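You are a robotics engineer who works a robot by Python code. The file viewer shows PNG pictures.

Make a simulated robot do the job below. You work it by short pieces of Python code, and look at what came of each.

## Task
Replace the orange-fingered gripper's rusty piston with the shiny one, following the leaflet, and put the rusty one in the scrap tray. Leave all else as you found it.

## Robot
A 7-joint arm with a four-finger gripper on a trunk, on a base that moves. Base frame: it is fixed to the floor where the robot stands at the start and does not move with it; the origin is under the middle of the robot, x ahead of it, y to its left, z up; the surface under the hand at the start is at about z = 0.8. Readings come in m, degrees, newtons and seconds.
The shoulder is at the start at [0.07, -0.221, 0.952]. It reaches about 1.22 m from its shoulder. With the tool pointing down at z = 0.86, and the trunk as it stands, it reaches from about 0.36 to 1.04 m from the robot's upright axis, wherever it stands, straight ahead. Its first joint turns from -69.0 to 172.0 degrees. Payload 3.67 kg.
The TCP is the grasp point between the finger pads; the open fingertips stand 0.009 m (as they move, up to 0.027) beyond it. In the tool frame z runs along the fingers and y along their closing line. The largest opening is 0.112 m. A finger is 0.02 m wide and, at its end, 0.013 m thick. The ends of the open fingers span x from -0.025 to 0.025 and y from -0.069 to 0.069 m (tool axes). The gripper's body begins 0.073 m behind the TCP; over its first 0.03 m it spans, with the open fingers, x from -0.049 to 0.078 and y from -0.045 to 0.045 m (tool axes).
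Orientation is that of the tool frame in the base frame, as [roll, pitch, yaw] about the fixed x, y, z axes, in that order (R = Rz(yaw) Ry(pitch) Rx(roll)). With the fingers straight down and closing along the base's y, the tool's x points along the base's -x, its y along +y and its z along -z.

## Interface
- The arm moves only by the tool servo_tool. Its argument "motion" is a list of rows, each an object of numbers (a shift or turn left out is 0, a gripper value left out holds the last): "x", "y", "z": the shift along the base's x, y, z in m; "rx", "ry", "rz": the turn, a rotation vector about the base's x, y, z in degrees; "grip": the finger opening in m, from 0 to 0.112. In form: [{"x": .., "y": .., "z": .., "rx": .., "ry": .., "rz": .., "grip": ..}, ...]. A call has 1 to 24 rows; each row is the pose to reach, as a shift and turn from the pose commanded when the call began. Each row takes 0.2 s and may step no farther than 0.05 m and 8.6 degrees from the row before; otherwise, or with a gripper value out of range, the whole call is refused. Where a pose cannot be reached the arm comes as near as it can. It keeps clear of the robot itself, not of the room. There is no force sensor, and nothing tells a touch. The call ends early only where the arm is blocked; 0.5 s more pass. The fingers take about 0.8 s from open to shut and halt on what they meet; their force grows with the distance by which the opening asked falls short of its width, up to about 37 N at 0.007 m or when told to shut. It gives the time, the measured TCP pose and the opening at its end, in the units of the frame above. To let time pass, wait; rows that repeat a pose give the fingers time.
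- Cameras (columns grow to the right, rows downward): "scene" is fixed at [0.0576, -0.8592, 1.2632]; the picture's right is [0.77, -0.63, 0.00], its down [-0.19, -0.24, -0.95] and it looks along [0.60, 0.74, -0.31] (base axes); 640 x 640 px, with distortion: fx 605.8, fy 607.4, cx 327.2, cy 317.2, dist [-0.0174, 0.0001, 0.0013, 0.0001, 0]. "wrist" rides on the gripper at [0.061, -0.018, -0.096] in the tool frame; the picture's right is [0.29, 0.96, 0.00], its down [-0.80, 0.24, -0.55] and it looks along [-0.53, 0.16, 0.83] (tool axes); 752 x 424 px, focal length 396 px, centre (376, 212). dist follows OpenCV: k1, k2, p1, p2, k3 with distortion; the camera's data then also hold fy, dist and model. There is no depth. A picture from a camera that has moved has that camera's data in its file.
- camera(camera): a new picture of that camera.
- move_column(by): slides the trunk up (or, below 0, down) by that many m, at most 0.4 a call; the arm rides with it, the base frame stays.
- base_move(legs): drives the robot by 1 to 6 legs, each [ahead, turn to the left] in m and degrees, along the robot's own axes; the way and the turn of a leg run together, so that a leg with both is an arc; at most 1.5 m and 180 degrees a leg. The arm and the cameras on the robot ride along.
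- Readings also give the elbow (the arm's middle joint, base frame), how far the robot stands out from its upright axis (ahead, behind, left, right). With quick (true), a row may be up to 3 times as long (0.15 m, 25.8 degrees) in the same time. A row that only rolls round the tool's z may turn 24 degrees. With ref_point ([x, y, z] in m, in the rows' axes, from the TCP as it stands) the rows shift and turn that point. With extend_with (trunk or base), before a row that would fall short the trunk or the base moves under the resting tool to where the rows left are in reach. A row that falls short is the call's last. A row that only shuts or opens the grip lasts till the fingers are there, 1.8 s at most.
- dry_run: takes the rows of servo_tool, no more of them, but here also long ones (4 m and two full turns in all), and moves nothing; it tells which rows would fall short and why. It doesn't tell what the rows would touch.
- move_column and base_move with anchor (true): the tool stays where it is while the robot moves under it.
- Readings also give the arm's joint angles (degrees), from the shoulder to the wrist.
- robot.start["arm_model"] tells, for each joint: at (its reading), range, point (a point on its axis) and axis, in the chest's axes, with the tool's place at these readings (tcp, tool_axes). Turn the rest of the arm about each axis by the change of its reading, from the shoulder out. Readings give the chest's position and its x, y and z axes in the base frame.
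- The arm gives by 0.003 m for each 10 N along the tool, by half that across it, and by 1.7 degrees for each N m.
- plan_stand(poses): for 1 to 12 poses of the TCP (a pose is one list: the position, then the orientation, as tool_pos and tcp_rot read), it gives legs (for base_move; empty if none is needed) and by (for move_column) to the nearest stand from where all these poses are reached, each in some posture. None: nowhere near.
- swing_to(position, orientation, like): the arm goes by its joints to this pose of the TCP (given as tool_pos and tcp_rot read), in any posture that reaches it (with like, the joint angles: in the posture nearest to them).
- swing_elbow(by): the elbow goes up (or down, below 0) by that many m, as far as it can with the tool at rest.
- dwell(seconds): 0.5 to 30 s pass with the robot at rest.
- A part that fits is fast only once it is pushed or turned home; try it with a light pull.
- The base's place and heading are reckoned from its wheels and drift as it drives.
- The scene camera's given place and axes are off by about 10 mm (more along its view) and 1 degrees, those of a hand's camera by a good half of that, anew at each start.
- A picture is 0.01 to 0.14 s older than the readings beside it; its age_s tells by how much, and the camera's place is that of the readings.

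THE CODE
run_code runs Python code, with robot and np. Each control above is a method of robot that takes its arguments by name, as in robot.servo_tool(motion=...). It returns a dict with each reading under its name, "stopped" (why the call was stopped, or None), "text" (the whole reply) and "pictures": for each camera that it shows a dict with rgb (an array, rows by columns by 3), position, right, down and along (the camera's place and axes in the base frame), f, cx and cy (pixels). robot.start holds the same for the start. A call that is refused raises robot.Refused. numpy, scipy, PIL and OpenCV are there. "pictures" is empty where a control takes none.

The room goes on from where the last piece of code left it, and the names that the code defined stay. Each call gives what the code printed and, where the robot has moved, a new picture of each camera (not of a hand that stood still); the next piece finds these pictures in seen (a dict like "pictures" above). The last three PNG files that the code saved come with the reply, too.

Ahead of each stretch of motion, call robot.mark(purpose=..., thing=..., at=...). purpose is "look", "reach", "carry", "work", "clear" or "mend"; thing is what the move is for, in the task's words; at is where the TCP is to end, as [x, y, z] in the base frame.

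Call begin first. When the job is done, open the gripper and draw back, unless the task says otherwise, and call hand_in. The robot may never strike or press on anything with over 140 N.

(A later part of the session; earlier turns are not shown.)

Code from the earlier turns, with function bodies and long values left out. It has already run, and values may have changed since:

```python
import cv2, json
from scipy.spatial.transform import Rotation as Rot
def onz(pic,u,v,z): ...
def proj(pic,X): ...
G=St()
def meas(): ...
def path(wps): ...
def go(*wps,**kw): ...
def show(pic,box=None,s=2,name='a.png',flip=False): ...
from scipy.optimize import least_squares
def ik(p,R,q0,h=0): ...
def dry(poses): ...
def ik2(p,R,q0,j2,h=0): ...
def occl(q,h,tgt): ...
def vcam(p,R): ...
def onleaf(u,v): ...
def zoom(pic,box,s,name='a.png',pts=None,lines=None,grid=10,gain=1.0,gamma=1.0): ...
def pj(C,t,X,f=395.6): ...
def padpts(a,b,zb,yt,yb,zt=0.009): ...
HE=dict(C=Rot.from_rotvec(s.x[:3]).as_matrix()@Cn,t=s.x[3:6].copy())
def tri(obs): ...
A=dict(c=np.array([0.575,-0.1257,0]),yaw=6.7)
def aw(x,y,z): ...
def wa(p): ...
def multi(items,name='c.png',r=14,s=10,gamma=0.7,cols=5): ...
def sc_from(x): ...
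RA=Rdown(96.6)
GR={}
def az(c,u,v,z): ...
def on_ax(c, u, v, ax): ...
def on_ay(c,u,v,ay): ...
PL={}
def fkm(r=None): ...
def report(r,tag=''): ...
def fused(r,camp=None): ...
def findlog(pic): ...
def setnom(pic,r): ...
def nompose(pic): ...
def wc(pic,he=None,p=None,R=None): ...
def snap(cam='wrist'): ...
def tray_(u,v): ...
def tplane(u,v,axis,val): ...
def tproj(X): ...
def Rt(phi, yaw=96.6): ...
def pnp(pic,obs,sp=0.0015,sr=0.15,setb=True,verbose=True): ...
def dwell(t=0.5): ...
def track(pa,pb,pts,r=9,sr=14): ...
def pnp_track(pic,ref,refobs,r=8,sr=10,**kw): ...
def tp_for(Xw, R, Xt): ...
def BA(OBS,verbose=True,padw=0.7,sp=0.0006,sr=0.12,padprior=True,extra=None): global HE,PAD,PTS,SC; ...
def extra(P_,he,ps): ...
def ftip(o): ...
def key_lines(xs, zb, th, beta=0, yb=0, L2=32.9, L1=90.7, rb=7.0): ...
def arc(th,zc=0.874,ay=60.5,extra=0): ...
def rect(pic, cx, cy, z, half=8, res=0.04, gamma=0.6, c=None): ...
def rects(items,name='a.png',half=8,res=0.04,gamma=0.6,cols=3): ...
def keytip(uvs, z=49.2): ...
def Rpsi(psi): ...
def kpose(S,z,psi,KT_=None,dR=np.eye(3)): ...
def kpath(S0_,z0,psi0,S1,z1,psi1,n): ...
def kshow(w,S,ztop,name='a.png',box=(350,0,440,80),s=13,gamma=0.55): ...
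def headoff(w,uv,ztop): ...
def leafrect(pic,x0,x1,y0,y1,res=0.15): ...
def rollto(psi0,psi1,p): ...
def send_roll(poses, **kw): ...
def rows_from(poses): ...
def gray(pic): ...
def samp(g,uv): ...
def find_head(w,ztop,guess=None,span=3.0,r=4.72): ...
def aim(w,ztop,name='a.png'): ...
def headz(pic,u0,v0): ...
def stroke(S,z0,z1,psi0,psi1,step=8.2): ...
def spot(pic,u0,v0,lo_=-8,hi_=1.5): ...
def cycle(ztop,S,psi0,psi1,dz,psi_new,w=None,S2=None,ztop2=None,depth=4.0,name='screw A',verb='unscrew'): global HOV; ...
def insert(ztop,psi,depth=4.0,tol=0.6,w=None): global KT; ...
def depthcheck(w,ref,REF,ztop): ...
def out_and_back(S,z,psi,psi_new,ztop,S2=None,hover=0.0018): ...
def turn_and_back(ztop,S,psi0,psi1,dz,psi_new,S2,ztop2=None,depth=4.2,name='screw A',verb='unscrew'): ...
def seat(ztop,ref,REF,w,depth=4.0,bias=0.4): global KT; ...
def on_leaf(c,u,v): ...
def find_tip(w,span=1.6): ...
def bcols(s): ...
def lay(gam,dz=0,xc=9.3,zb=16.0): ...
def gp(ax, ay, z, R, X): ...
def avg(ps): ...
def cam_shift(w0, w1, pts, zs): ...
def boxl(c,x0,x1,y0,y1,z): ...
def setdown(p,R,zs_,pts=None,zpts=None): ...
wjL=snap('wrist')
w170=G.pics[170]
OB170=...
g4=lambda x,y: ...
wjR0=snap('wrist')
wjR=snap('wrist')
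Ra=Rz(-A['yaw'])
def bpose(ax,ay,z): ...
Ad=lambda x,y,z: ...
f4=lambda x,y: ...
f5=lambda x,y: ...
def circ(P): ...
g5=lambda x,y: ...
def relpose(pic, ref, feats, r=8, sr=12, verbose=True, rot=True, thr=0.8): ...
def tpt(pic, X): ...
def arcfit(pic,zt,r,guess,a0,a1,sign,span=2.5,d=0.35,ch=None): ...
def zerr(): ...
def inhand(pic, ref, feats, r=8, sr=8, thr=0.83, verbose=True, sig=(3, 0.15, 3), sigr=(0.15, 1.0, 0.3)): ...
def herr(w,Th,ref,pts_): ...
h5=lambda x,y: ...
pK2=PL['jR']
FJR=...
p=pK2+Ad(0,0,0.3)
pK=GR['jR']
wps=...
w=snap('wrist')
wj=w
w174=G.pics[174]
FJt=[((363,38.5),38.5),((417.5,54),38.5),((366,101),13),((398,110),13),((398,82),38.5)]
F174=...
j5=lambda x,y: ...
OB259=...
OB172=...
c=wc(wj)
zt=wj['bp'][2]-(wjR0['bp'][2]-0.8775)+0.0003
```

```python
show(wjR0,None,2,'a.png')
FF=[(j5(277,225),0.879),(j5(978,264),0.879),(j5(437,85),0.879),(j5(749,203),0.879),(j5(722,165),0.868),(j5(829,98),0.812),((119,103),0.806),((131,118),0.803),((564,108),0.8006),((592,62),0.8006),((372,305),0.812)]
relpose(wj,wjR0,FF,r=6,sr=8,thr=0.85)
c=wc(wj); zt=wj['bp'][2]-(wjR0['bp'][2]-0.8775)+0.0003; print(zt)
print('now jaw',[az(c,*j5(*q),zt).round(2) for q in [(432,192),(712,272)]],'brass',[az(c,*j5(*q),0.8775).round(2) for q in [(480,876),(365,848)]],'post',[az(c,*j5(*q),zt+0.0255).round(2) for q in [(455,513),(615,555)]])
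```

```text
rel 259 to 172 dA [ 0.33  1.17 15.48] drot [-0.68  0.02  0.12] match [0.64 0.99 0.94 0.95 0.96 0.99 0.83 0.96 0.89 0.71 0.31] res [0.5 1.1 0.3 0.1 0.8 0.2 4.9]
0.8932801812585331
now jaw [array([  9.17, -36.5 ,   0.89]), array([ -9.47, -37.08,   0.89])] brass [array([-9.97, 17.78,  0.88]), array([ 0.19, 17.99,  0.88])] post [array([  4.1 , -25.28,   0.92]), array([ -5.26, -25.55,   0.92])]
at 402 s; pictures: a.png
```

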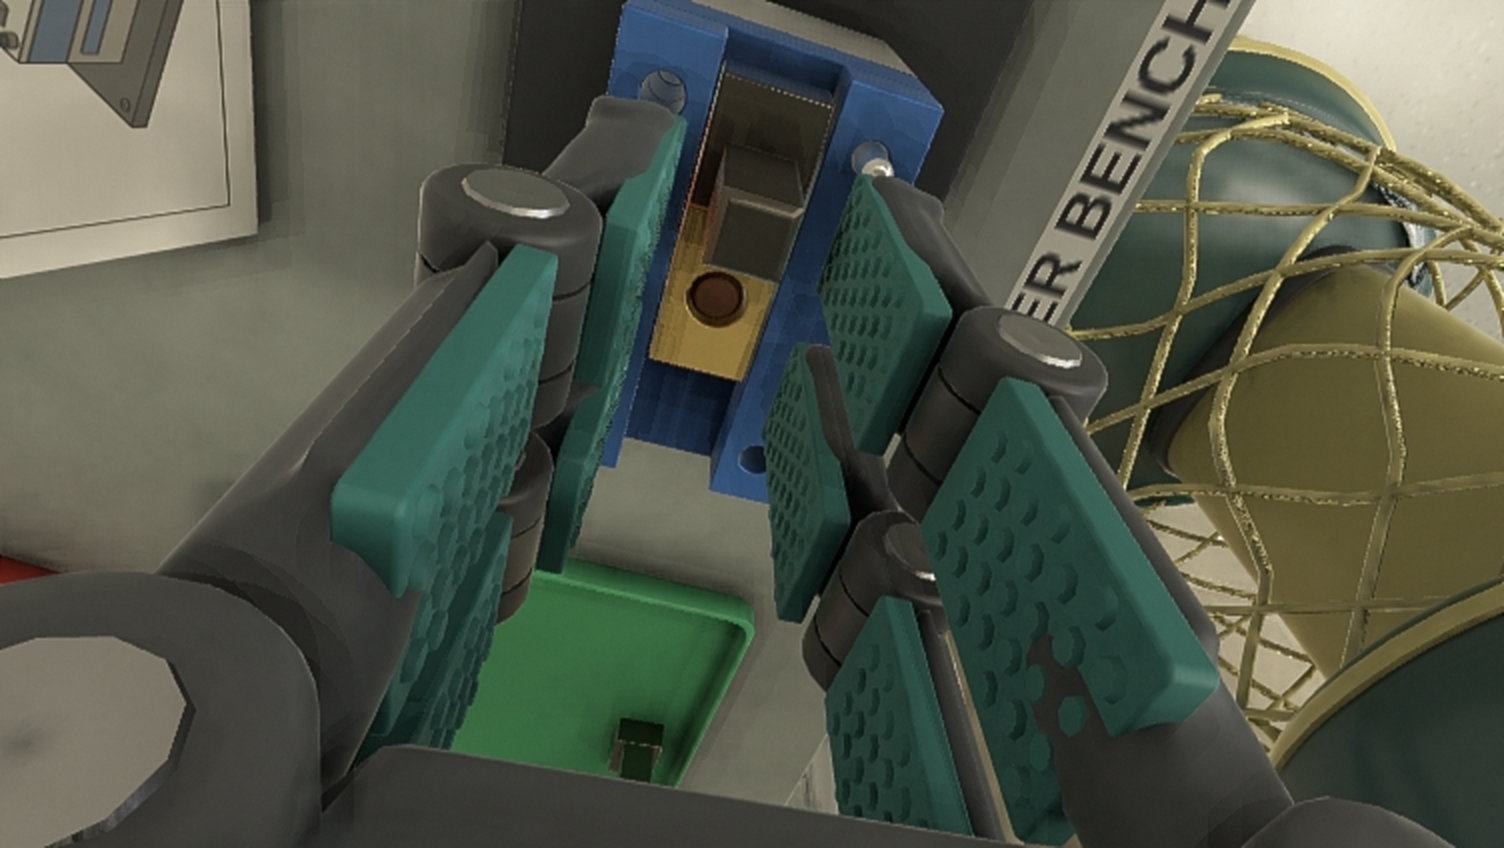

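```python
def g32(p): return cv2.cvtColor(np.asarray(p['rgb']).astype(np.uint8),cv2.COLOR_RGB2GRAY).astype(np.float32)
def rays(c,U,V):
    x=(U-c['cx'])/c['f']; y=(V-c['cy'])/c['f']
    return x[...,None]*np.array(c['right'])+y[...,None]*np.array(c['down'])+np.array(c['along'])
def wtrack(pic,ref,X,r=8,sr=8):
    # X: world points; template is the ref warped through the horizontal plane at X
    c,cr=wc(pic),wc(ref); ga,gb=g32(ref),g32(pic); out=[]
    for x in X:
        u,v=proj(c,[x])[0]; U,V=np.meshgrid(u+np.arange(-r,r+1),v+np.arange(-r,r+1)); d=rays(c,U,V)
        P=c['position']+d*((x[2]-c['position'][2])/d[...,2])[...,None]
        q=proj(cr,P.reshape(-1,3)).astype(np.float32).reshape(2*r+1,2*r+1,2)
        T=cv2.remap(ga,q[...,0],q[...,1],cv2.INTER_CUBIC,borderMode=cv2.BORDER_REPLICATE)
        S_=cv2.getRectSubPix(gb,(2*(r+sr)+1,)*2,(float(u),float(v))); m=cv2.matchTemplate(S_,T,cv2.TM_CCOEFF_NORMED); j,i=np.unravel_index(np.argmax(m),m.shape); di=dj=0
        if 0<i<m.shape[1]-1: di=0.5*(m[j,i-1]-m[j,i+1])/(m[j,i-1]-2*m[j,i]+m[j,i+1])
        if 0<j<m.shape[0]-1: dj=0.5*(m[j-1,i]-m[j+1,i])/(m[j-1,i]-2*m[j,i]+m[j+1,i])
        out.append((u+i+di-sr,v+j+dj-sr,m[j,i]))
    return np.array(out)
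def relpose2(pic,ref,feats,r=8,thr=0.8,verbose=True):
    cr=wc(ref); X=np.array([onz(cr,u,v,z) for (u,v),z in feats]); p0,R0=nompose(pic); pr,Rr=(ref['bp'],ref['bR']) if 'bp' in ref else nompose(ref)
    prn,Rrn=nompose(ref); R0=Rr@Rrn.T@R0; p0=p0+(pr-prn); pic['bp'],pic['bR']=p0,R0
    for sr in (9,3):
        t=wtrack(pic,ref,X,r,sr); ok=t[:,2]>thr
        def f(x):
            c=wc(pic,HE,p0+x[3:],Rot.from_rotvec(x[:3]).as_matrix()@R0)
            return np.r_[((proj(c,X[ok])-t[ok,:2])/0.3).ravel(),np.degrees(x[:3])/0.15,x[3:]/0.002]
        s=least_squares(f,np.zeros(6),x_scale=0.001,loss='cauchy',f_scale=2)
        pic['bp'],pic['bR']=p0+s.x[3:],Rot.from_rotvec(s.x[:3]).as_matrix()@R0
    p,R=pic['bp'],pic['bR']
    if verbose: print('rel2',pic['id'],'to',ref['id'],'dA',np.round(Ra@(p-pr)*1000,2),'drot',np.round(Ra@Rot.from_matrix(R@Rr.T).as_rotvec(degrees=True),2),'match',t[:,2].round(2),'res',np.round(np.abs(s.fun[:-6]*0.3).reshape(-1,2).max(1),1))
    return p,R
def moved(pic,ref,feats,r=6):
    cr=wc(ref); X=np.array([onz(cr,u,v,z) for (u,v),z in feats]); t=wtrack(pic,ref,X,r,7); c=wc(pic)
    return np.array([np.r_[(az(c,u,v,x[2])-wa(x))[:2],m] for (u,v,m),x in zip(t,X)]).round(2)
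pnp(w170,OB170,verbose=False)
show(w170,None,2,'a.png')
FX170=[((426.5,74),0.886),((433,17),0.812),((131,94),0.806),((144,108),0.803),((98,56),0.83),((91,49),0.835),((372,290),0.812),((551,92),0.8006),((575,50),0.8006),((585,27),0.8006),((540,112),0.8006),((322,371),0.839)]
for q in (wjR0,G.pics[173],w174,wj): relpose2(q,w170,FX170)
FHs=[((333.3,39.3),0.879),((456.5,46.8),0.879),((360,14.3),0.879),((414.5,32.5),0.879),((354.3,220.5),0.879),((369,169.8),0.8775)]
for q in (wjR0,w174,wj): print(q['id'],moved(q,w170,FHs).tolist())
```

```text
rel2 172 to 170 dA [  1.11   1.83 -19.79] drot [0.02 0.1  0.1 ] match [0.73 0.99 0.91 0.97 0.99 0.95 0.95 0.74 0.04 0.93 0.98 0.38] res [0.2 0.6 0.3 0.2 0.5 0.4 2.1 0.6]
rel2 173 to 170 dA [  1.34   2.13 -20.04] drot [-0.15  0.2  -0.02] match [0.78 0.99 0.88 0.97 0.99 0.95 0.63 0.76 0.13 0.9  0.99 0.34] res [1.  0.7 0.5 0.1 0.4 0.1 1.7]
rel2 174 to 170 dA [1.5  3.55 4.81] drot [0.04 0.03 0.02] match [ 0.93  0.97  0.91  0.98  1.    0.97 -0.09  0.81  0.66  0.73  0.96  0.96] res [0.1 0.7 0.1 0.1 0.1 0.2 0.1 0.1 0.2]
rel2 259 to 170 dA [ 1.08  2.16 -4.99] drot [-0.07  0.16 -0.07] match [0.83 0.97 0.9  0.99 0.99 0.99 0.2  0.96 0.74 0.94 0.98 0.95] res [0.1 0.7 0.  0.1 0.1 0.1 0.2 0.4 0.3 0. ]
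172 [[0.68, -0.42, 0.61], [0.62, -0.14, 0.96], [0.49, -0.24, 0.94], [0.59, -0.07, 0.96], [0.38, -0.17, 0.96], [0.46, -0.02, 0.95]]
174 [[0.38, 0.6, 0.72], [0.19, 0.16, 0.95], [0.08, 0.79, 0.89], [0.0, 0.25, 0.95], [3.56, -0.36, 0.63], [0.03, 1.36, 0.95]]
259 [[0.06, -0.16, 0.5], [0.18, -0.46, 0.97], [0.17, -0.48, 0.96], [0.04, -0.34, 0.95], [0.2, -0.62, 0.76], [-0.28, 1.46, 0.88]]
at 402 s; pictures: a.png
```

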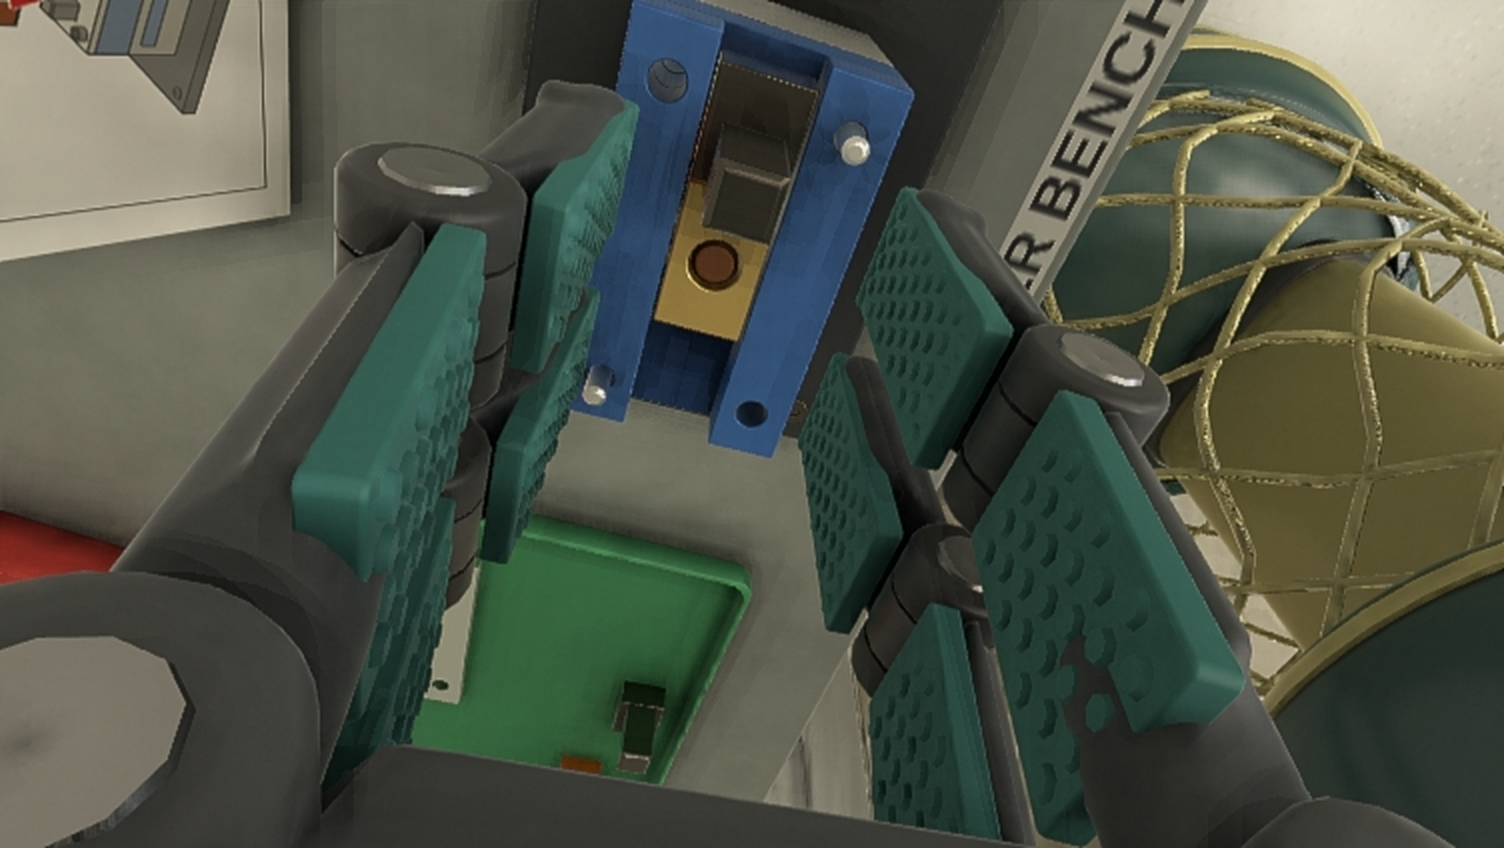

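```python
p=G.p+Ad(0.3,-0.3,0)
go(dict(p=p+Ad(0,0,-7.5),step=0.0019))
w=snap('wrist'); relpose2(w,w170,FX170); print(zerr())
if w['bp'][2]-G.p[2]<0.0035:
    go(dict(p=p+Ad(0,0,-16.3),step=0.0023))
    w=snap('wrist'); relpose2(w,w170,FX170); print(zerr())
show(w,(276,0,476,200),5,'a.png'); show(G.pics[173],(276,0,476,200),5,'b.png')
```

```text
t 403.4 cmd [0.5, -8.1, 0.923] errMeas [0.9 0.3 1.9] errFK [-0.4  1.1  2.1] rot [-0.1  0.1  0. ] open 0.012 J [139.0, 37.1, 44.4, 125.9, -62.9, -61.8, -30.4] chestz 1.051 
pic 260 wrist
rel2 260 to 170 dA [  1.85   1.67 -12.28] drot [ 0.01  0.14 -0.19] match [0.89 0.99 0.89 0.98 1.   0.98 0.22 0.82 0.15 0.96 0.99 0.82] res [0.1 0.4 0.2 0.3 0.1 0.3 2.6 0.2 1.7 0.4]
(np.float64(1.9000000000000128), np.float64(2.0707615131886348))
 t 404.6 cmd [0.5, -8.1, 0.9142] errMeas [1.2 0.5 0.2] errFK [0.8 1.5 0.8] rot [-0.   0.1 -0. ] open 0.012 J [137.9, 37.1, 44.4, 126.0, -64.1, -61.2, -29.7] chestz 1.0527 
pic 261 wrist
rel2 261 to 170 dA [  2.86   2.69 -21.14] drot [-0.19  0.34 -0.15] match [0.76 0.98 0.84 0.98 0.99 0.93 0.56 0.73 0.21 0.91 0.98 0.29] res [1.1 0.4 0.3 0.1 0.4 0.3 0.1]
(np.float64(0.19999999999997797), np.float64(0.8079399598240888))
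at 405 s; pictures: scene, wrist, a.png, b.png
```

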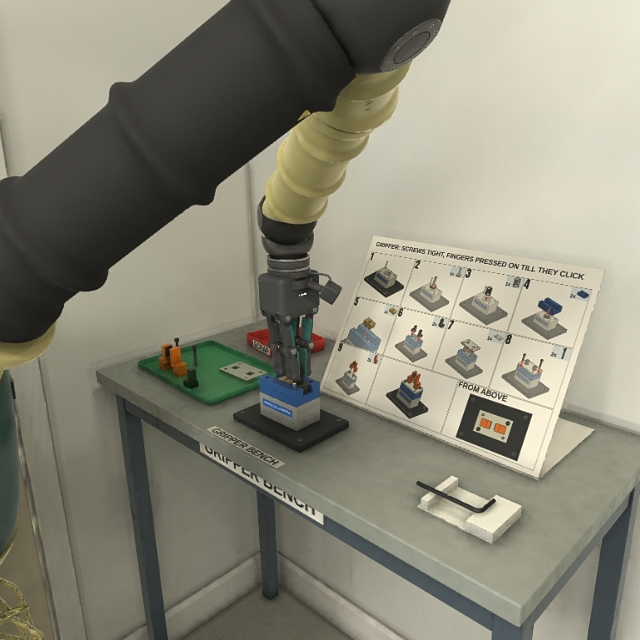

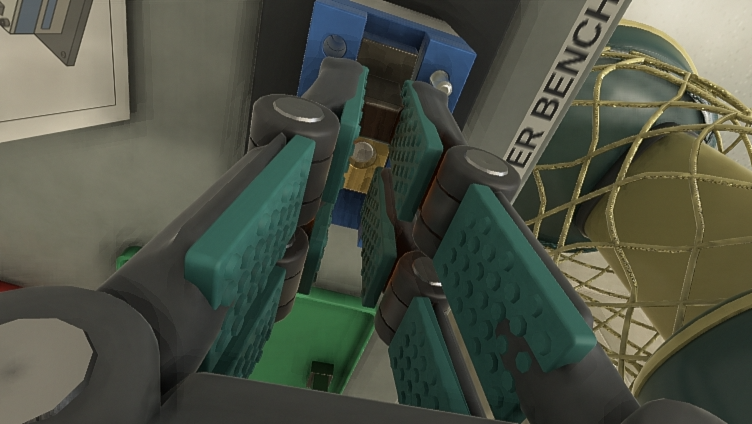

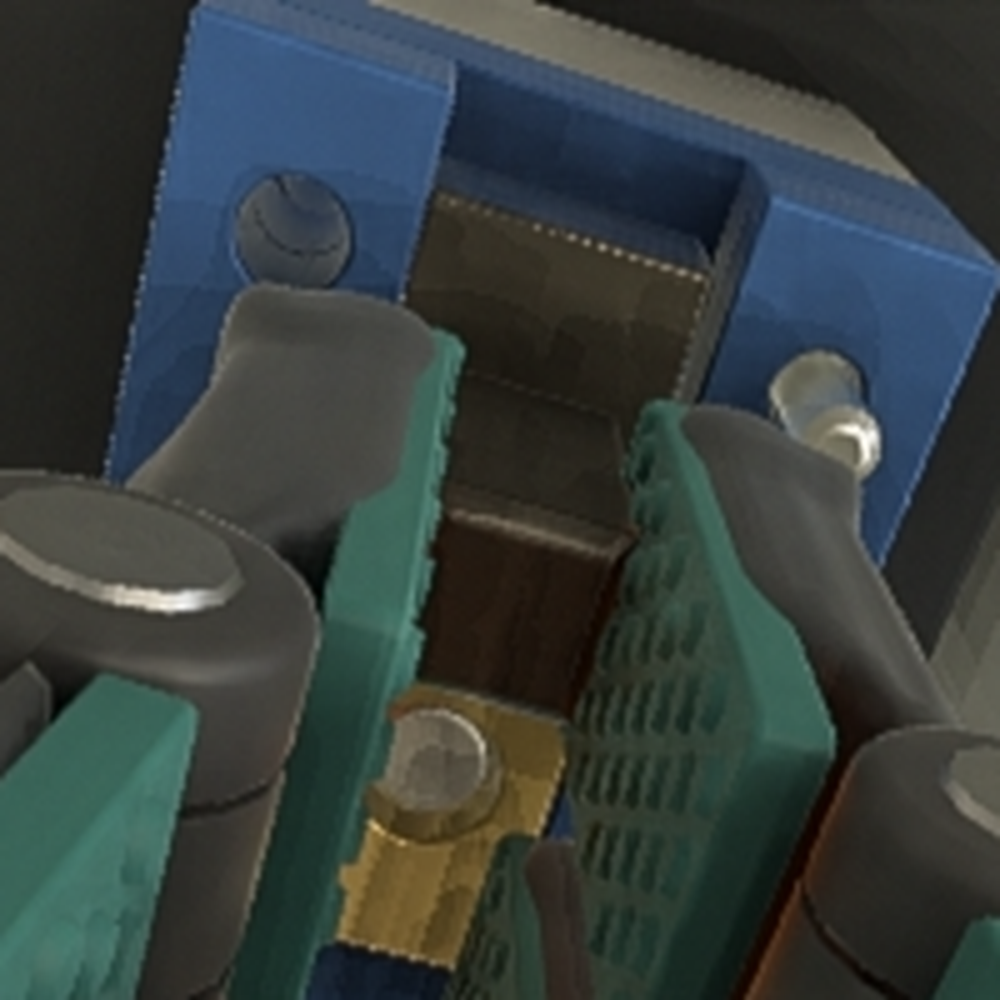

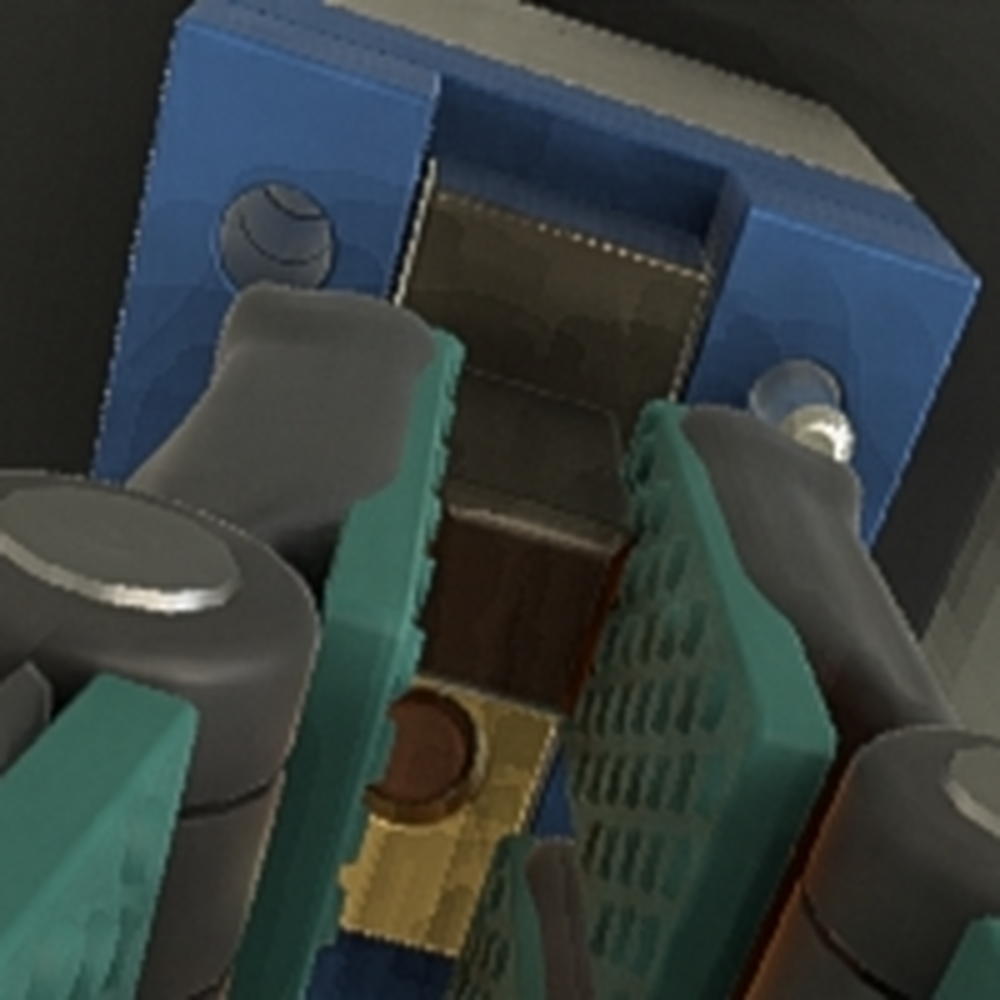

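```python
p=G.p+Ad(-0.9,-0.4,1.2)
go(dict(p=p,n=1),dict(p=p,n=1))
w=snap('wrist'); relpose2(w,w170,FX170)
F173=[((331,45),0.879),((471.5,54.5),0.879),((363,17.5),0.879),((425.5,40.5),0.879),((312,4),0.879),((441,20),0.812),((441,87),0.886),((119,104),0.806),((131,118),0.803),((72,64),0.83)]
relpose2(w,G.pics[173],F173)
show(w,(276,0,476,200),5,'a.png')
```

```text
t 405.2 cmd [-0.4, -8.5, 0.9154] errMeas [1.3 0.6 0.5] errFK [-0.2  1.4 -1.1] rot [-0.  0. -0.] open 0.012 J [138.0, 37.2, 44.3, 126.3, -64.3, -61.1, -29.5] chestz 1.0525 
pic 262 wrist
rel2 262 to 170 dA [  1.61   1.98 -21.22] drot [-0.17  0.14 -0.02] match [ 0.75  0.99  0.93  0.97  0.99  0.94  0.62  0.72 -0.02  0.91  0.99  0.28] res [0.  0.7 0.3 0.1 0.5 1.9 0.3]
rel2 262 to 173 dA [-0.09  0.77 -1.11] drot [-0.28 -0.15 -0.23] match [0.59 0.96 0.98 0.98 0.93 0.99 0.95 0.81 0.99 0.99] res [0.1 0.2 0.3 1.6 0.5 1.8 0.1 0.2 0.2]
at 405 s; pictures: scene, wrist, a.png
```

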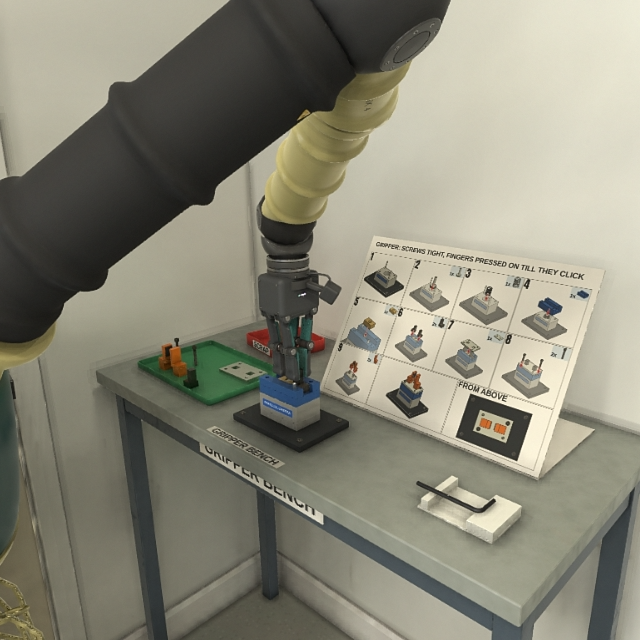

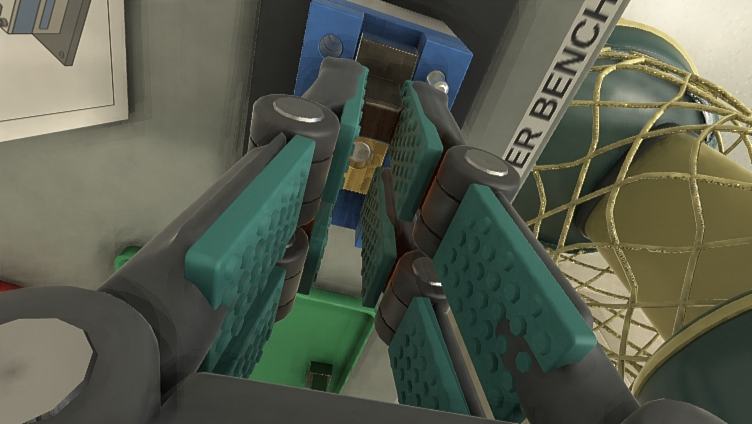

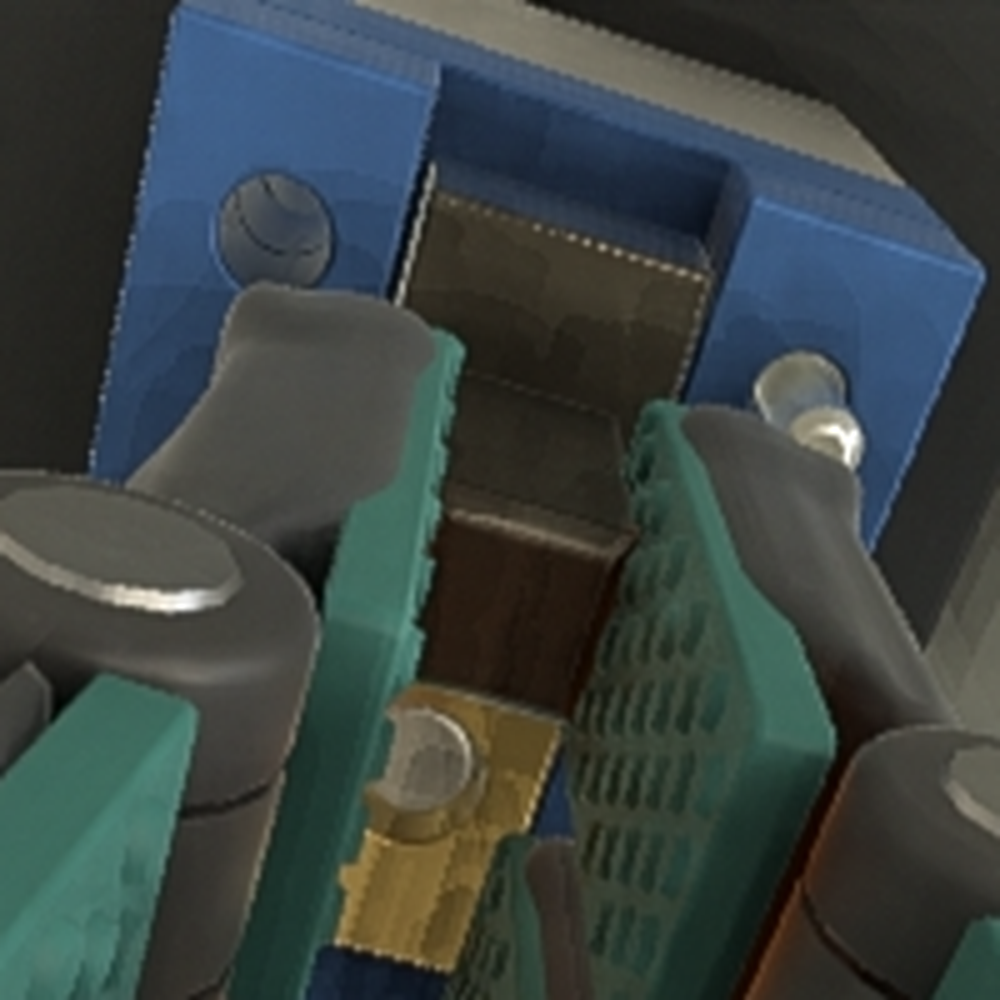

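```python
robot.mark(purpose='clear',thing='right jaw',at=(G.p+[0,0,0.03]).tolist())
go(dict(p=G.p,g=0.026,n=1))
wjR2=snap('wrist')
go(dict(p=G.p+Ad(0,0,22),step=0.011,g=0.04),quiet=True)
wv=snap('wrist')
pJ2=PL['jL']
robot.mark(purpose='reach',thing='left jaw',at=pJ2.tolist())
wps=[dict(p=aw(-1,10,0.946),n=1),dict(p=aw(-12,110,0.935),step=0.048,g=0.026),dict(p=aw(-26,232,0.90),step=0.045),dict(p=pJ2+Ad(0,-1,30),n=1),dict(p=pJ2+Ad(0,0,16),step=0.007)]
print(dry(path(wps))['text'][:0])
go(*wps)
w=snap('wrist')
FJL=[((356,60),0.8145),((408,82),0.8145),((364,91),0.839),((403,102),0.839),((116,45),0.8105),((143,85),0.8105),((78,27),0.8105),((318,378),0.812)]
relpose2(w,wjL,FJL)
show(wv,(200,0,600,260),4,'a.png'); show(wjL,None,1,'b.png')
```

```text
t 405.8 cmd [-0.4, -8.5, 0.9154] errMeas [ 2.   1.8 -0.7] errFK [ 1.1  1.6 -1.4] rot [-0.   0.1 -0.1] open 0.0257 J [137.9, 37.1, 44.3, 126.1, -64.2, -61.1, -29.6] chestz 1.0525 
pic 263 wrist
pic 264 wrist
every row is in reach

 t 409.2 cmd [-28.0, 250.0, 0.8698] errMeas [ 0.1 -0.   0.1] errFK [-0.3  0.9  0.7] rot [0.  0.1 0.1] open 0.0261 J [131.8, 7.8, 55.2, 120.2, -59.2, -50.5, -8.9] chestz 1.0512 
pic 265 wrist
rel2 265 to 169 dA [ 1.19  0.59 14.98] drot [ 0.09  0.01 -0.06] match [0.77 0.71 0.93 0.93 0.99 0.99 0.99 0.99] res [0.1 0.  0.1 0.  0.  0. ]
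at 409 s; pictures: scene, wrist, a.png, b.png
```

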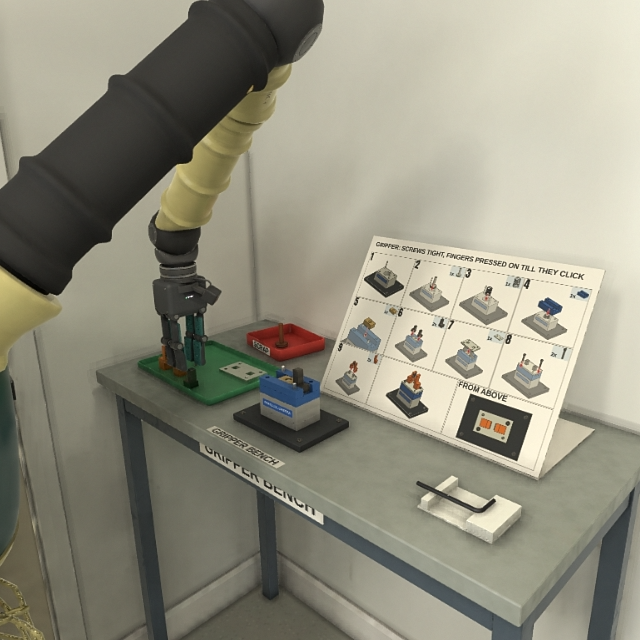

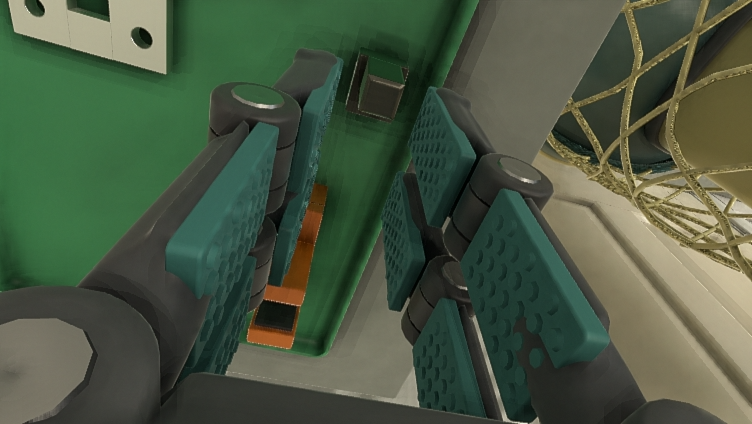

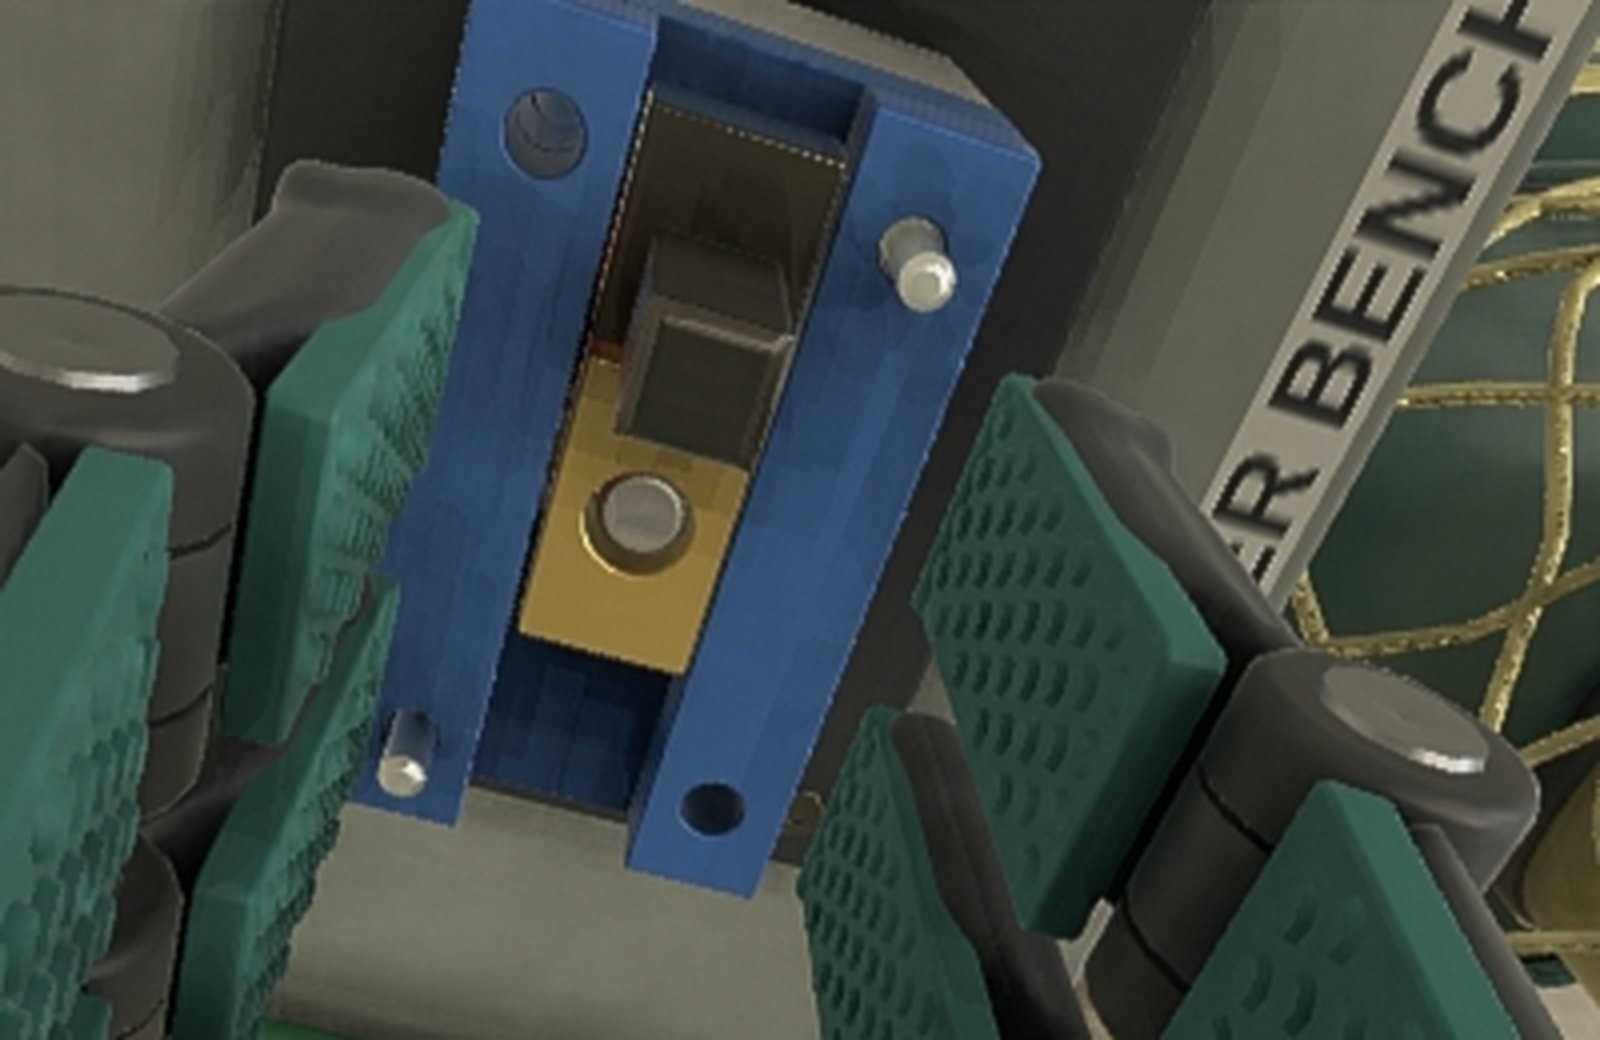

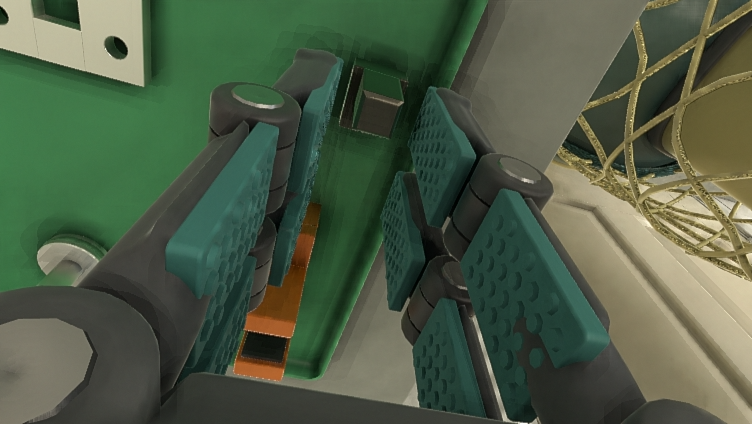

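```python
FX170b=FX170[:7]+[((296.8,197.3),0.886),((551,92),0.8006),((540,112),0.8006),((322,371),0.839),((397,205),0.812)]
relpose2(wv,w170,FX170b)
FH2=[((333.3,39.3),0.879),((456.5,46.8),0.879),((360,14.3),0.879),((414.5,32.5),0.879),((354.3,220.5),0.879),((385.3,228),0.879),((311,210.3),0.879),((375,206.5),0.879)]
print('housing',moved(wv,w170,FH2).tolist())
print('brass',moved(wv,w170,[((369,169.8),0.8775),((326.5,158.8),0.8775),((345.3,90),0.8775)]).tolist())
print('jaw',moved(wv,w170,[((360.5,29.8),0.8775),((408.3,45.5),0.8775),((362,85),0.903),((391,93.5),0.903),((381.3,120.3),0.903)]).tolist())
```

```text
rel2 264 to 170 dA [1.02 1.78 0.99] drot [-0.07  0.09 -0.02] match [0.95 0.97 0.84 0.99 0.99 0.97 0.99 0.97 0.9  0.96 0.96 0.89] res [0.3 0.9 0.3 0.  0.1 0.2 0.2 0.2 0.6 0.6 0.  0.9]
housing [[0.31, -0.0, 0.5], [0.51, -0.61, 0.96], [0.57, -0.42, 0.95], [0.5, -0.4, 0.98], [0.57, -0.41, 0.98], [0.41, -0.37, 0.96], [0.52, -0.45, 0.98], [0.42, -0.53, 0.96]]
brass [[0.31, 1.06, 0.97], [0.26, 1.06, 0.97], [0.46, 1.02, 0.85]]
jaw [[0.53, 0.73, 0.85], [0.51, 0.06, 0.77], [0.48, 0.23, 0.89], [0.55, 0.25, 0.9], [0.45, 0.15, 0.91]]
at 409 s; pictures: none, as the robot has not moved
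```

```python
p=pJ2+Ad(-0.5,0.2,0.8)
go(dict(p=p+Ad(0,0,3),step=0.007),dict(p=p,n=1),dict(p=p,g=0.0,n=1))
assert 0.011<G.last['opening']<0.0135
pJ=GR['jL']
robot.mark(purpose='carry',thing='left jaw',at=pJ.tolist())
wps=[dict(p=p+Ad(0,0,10),n=1),dict(p=p+Ad(1,-8,42),n=1),dict(p=aw(-14,150,0.932),step=0.045),dict(p=aw(-2,58,0.945),step=0.046),dict(p=pJ+Ad(0,3,26),n=1),dict(p=pJ+Ad(0,2,18),n=1),dict(p=pJ+Ad(0,2,14),n=1)]
print(dry(path(wps))['text'][:0])
go(*wps)
w=snap('wrist'); wj=w
w165,w166=G.pics[165],G.pics[166]
show(w,(276,0,476,160),5,'a.png'); show(w165,None,2,'b.png')
FJt=[((367,92),13),((401,101),13),((385,72),38.5),((388,124),13),((399,80),38.5)]
Tj=inhand(w,w166,FJt,r=6,thr=0.7)
```

```text
t 410.5 cmd [-28.5, 250.2, 0.8546] errMeas [ 1.4  0.5 -1.3] errFK [ 0.2  1.3 -0.3] rot [0.1 0.1 0. ] open 0.012 J [131.1, 6.8, 54.0, 120.3, -60.3, -48.8, -8.1] chestz 1.0512 
every row is in reach

 t 413.2 cmd [-0.0, 39.0, 0.93] errMeas [-0.1 -0.2  1.3] errFK [-0.3  0.4  2.3] rot [ 0.1  0.1 -0. ] open 0.012 J [137.9, 32.7, 47.8, 125.2, -61.0, -60.9, -26.8] chestz 1.0517 
pic 266 wrist
inhand rot [-0.51 -0.33  0.06] t [-0.36  0.22  0.34] match [0.95 0.94 0.81 0.88 0.77] res [0.3 0.2 7.4 0.3 0.3]
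at 413 s; pictures: scene, wrist, a.png, b.png
```

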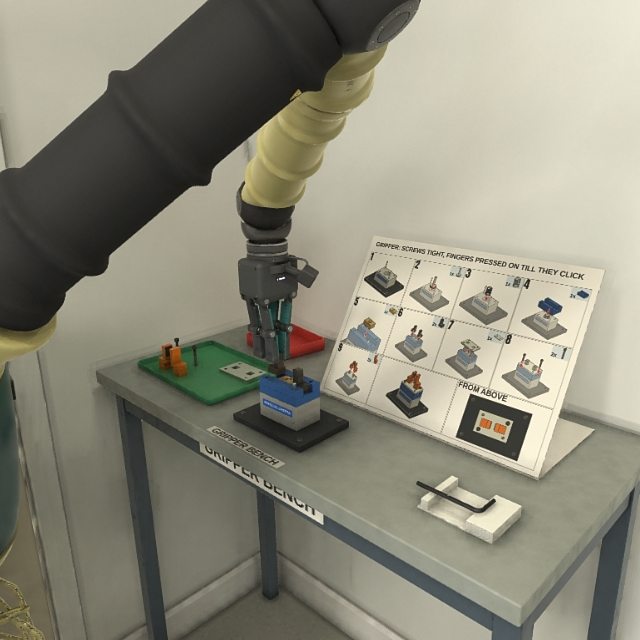

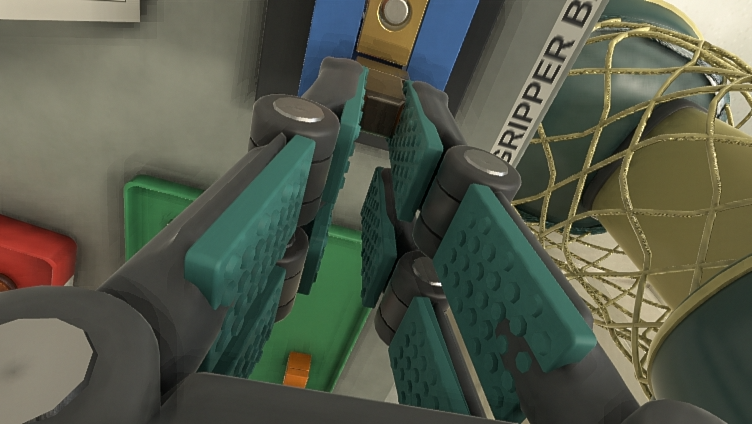

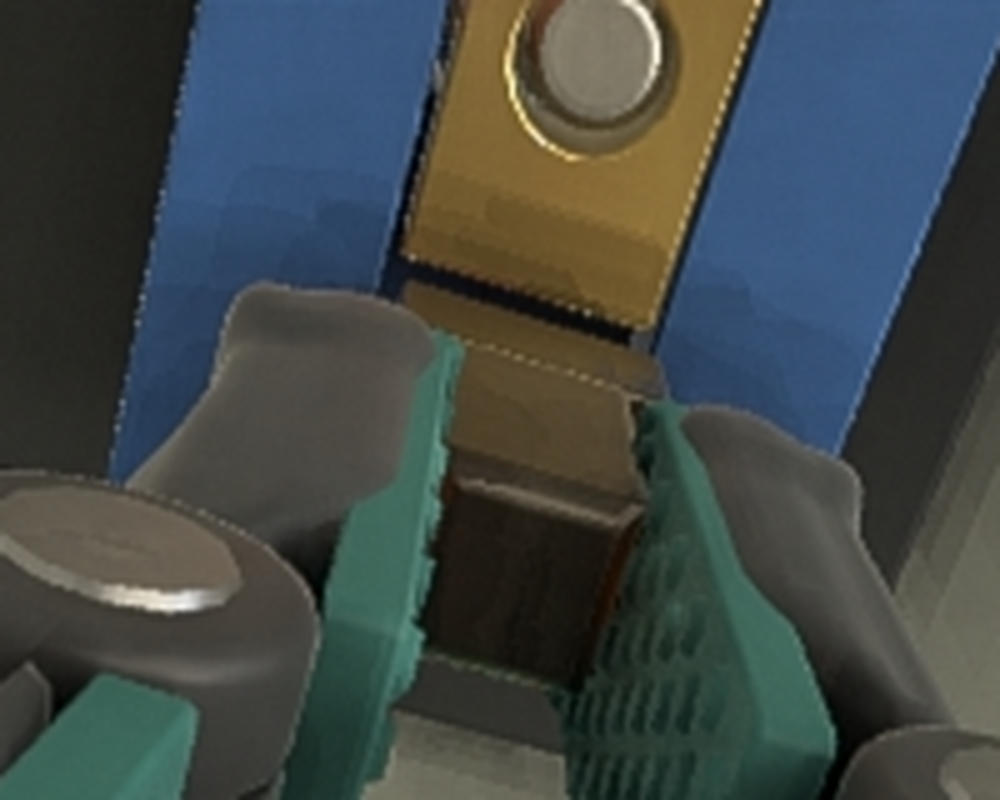

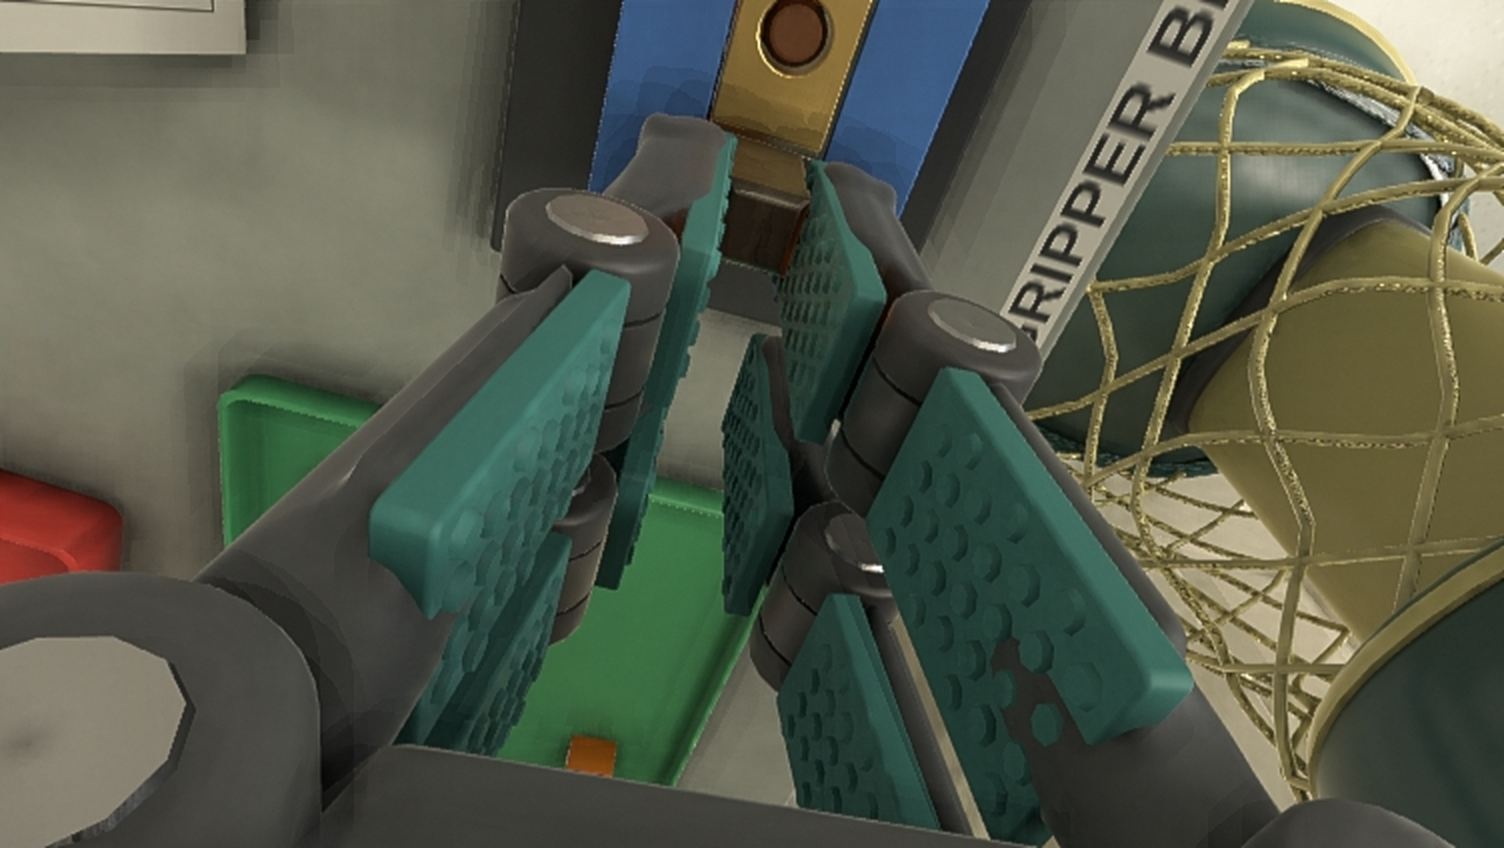

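```python
for k in ('bp','bR'): w165.pop(k,None)
F165=[((106,5),0.806),((122,26),0.803),((111,198),0.812),((60,255),0.803),((590,28),0.8006),((560,60),0.8006),((540,105),0.8006),((528,130),0.8006),((306,370),0.823),((286,370),0.823)]
relpose2(wj,w165,F165)
for q in (w165,wj):
    c=wc(q); z0=q.get('bp',q['np'])[2]
    if q is w165: E=dict(brass=([(395,297),(668,393)],0.8775),slot=([(462,0),(390,290),(820,0),(682,395)],0.879),hs=([(175,0),(90,470),(1000,235),(875,545)],0.879),jawtop=([(460,345),(650,400)],z0-0.0385))
    else: E=dict(brass=([(402,255),(640,331)],0.8775),slot=([(445,0),(380,285),(770,0),(655,345)],0.879),hs=([(196,0),(110,475),(1000,38),(838,455)],0.879),jawbot=([(405,279),(650,350)],z0-0.048),jawtop=([(465,345),(665,400)],z0-0.0385))
    for n,(P_,z) in E.items(): print(q['id'],n,[az(c,*j5(*a),z)[:2].round(2).tolist() for a in P_])
```

```text
rel2 266 to 165 dA [ 0.1   0.42 15.9 ] drot [-0.18 -0.13 -0.06] match [0.89 0.99 0.95 0.99 0.99 0.99 0.99 0.99 0.94 0.85] res [0.1 0.2 0.2 0.  0.  0.  0.1 0.1 0.6 0.1]
165 brass [[8.56, 15.82], [-10.26, 16.5]]
165 slot [[9.18, -1.8], [9.01, 15.14], [-10.96, -7.88], [-10.93, 15.99]]
165 hs [[25.29, 3.06], [25.15, 31.95], [-26.66, 0.98], [-26.96, 21.69]]
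165 jawtop [[3.75, 17.41], [-9.22, 17.19]]
266 brass [[8.6, 16.96], [-9.32, 17.04]]
266 slot [[10.08, 0.47], [9.61, 19.03], [-10.44, -5.71], [-10.46, 17.33]]
266 hs [[25.78, 5.19], [25.47, 37.93], [-25.94, -8.03], [-26.15, 20.92]]
266 jawbot [[8.15, 16.95], [-9.45, 16.6]]
266 jawtop [[3.6, 17.64], [-10.02, 17.23]]
at 413 s; pictures: none, as the robot has not moved
```

```python
p=G.p+Ad(0.3,1.1,0)
go(dict(p=p+Ad(0,0,-1.5),n=1),dict(p=p+Ad(0,0,-8.5),step=0.0018))
w=snap('wrist'); relpose2(w,w165,F165); print(zerr())
if w['bp'][2]-G.p[2]<0.0035:
    go(dict(p=p+Ad(0,0,-13.5),step=0.0025))
    w=snap('wrist'); relpose2(w,w165,F165); print(zerr())
show(w,(276,0,476,160),5,'a.png')
```

```text
t 414.5 cmd [0.3, 40.1, 0.9215] errMeas [ 1.1  0.  -1. ] errFK [0.8 1.2 0.7] rot [ 0.1  0.1 -0. ] open 0.012 J [137.2, 32.1, 47.3, 125.2, -61.7, -59.9, -26.4] chestz 1.0517 
pic 267 wrist
rel2 267 to 165 dA [1.67 2.15 5.94] drot [-0.01 -0.01 -0.02] match [0.37 0.99 0.96 0.99 0.99 0.98 0.99 0.99 0.91 0.93] res [0.1 0.3 0.1 0.  0.  0.  0.1 0.5 0.2]
(np.float64(-1.000000000000112), np.float64(0.6809241749105022))
 t 415.2 cmd [0.3, 40.1, 0.9165] errMeas [0.6 0.6 0.3] errFK [0.7 2.6 0.2] rot [0.1 0.1 0.1] open 0.012 J [136.9, 31.7, 47.0, 125.3, -62.1, -59.3, -26.1] chestz 1.0522 
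pic 268 wrist
rel2 268 to 165 dA [1.65 3.11 0.28] drot [ 0.03  0.   -0.02] match [0.33 0.99 0.96 0.99 0.99 0.99 0.98 0.99 0.92 0.87] res [0.1 0.  0.1 0.1 0.  0.  0.1 0.2 0.1]
(np.float64(0.29999999999985594), np.float64(0.20141885222590972))
at 415 s; pictures: scene, wrist, a.png
```

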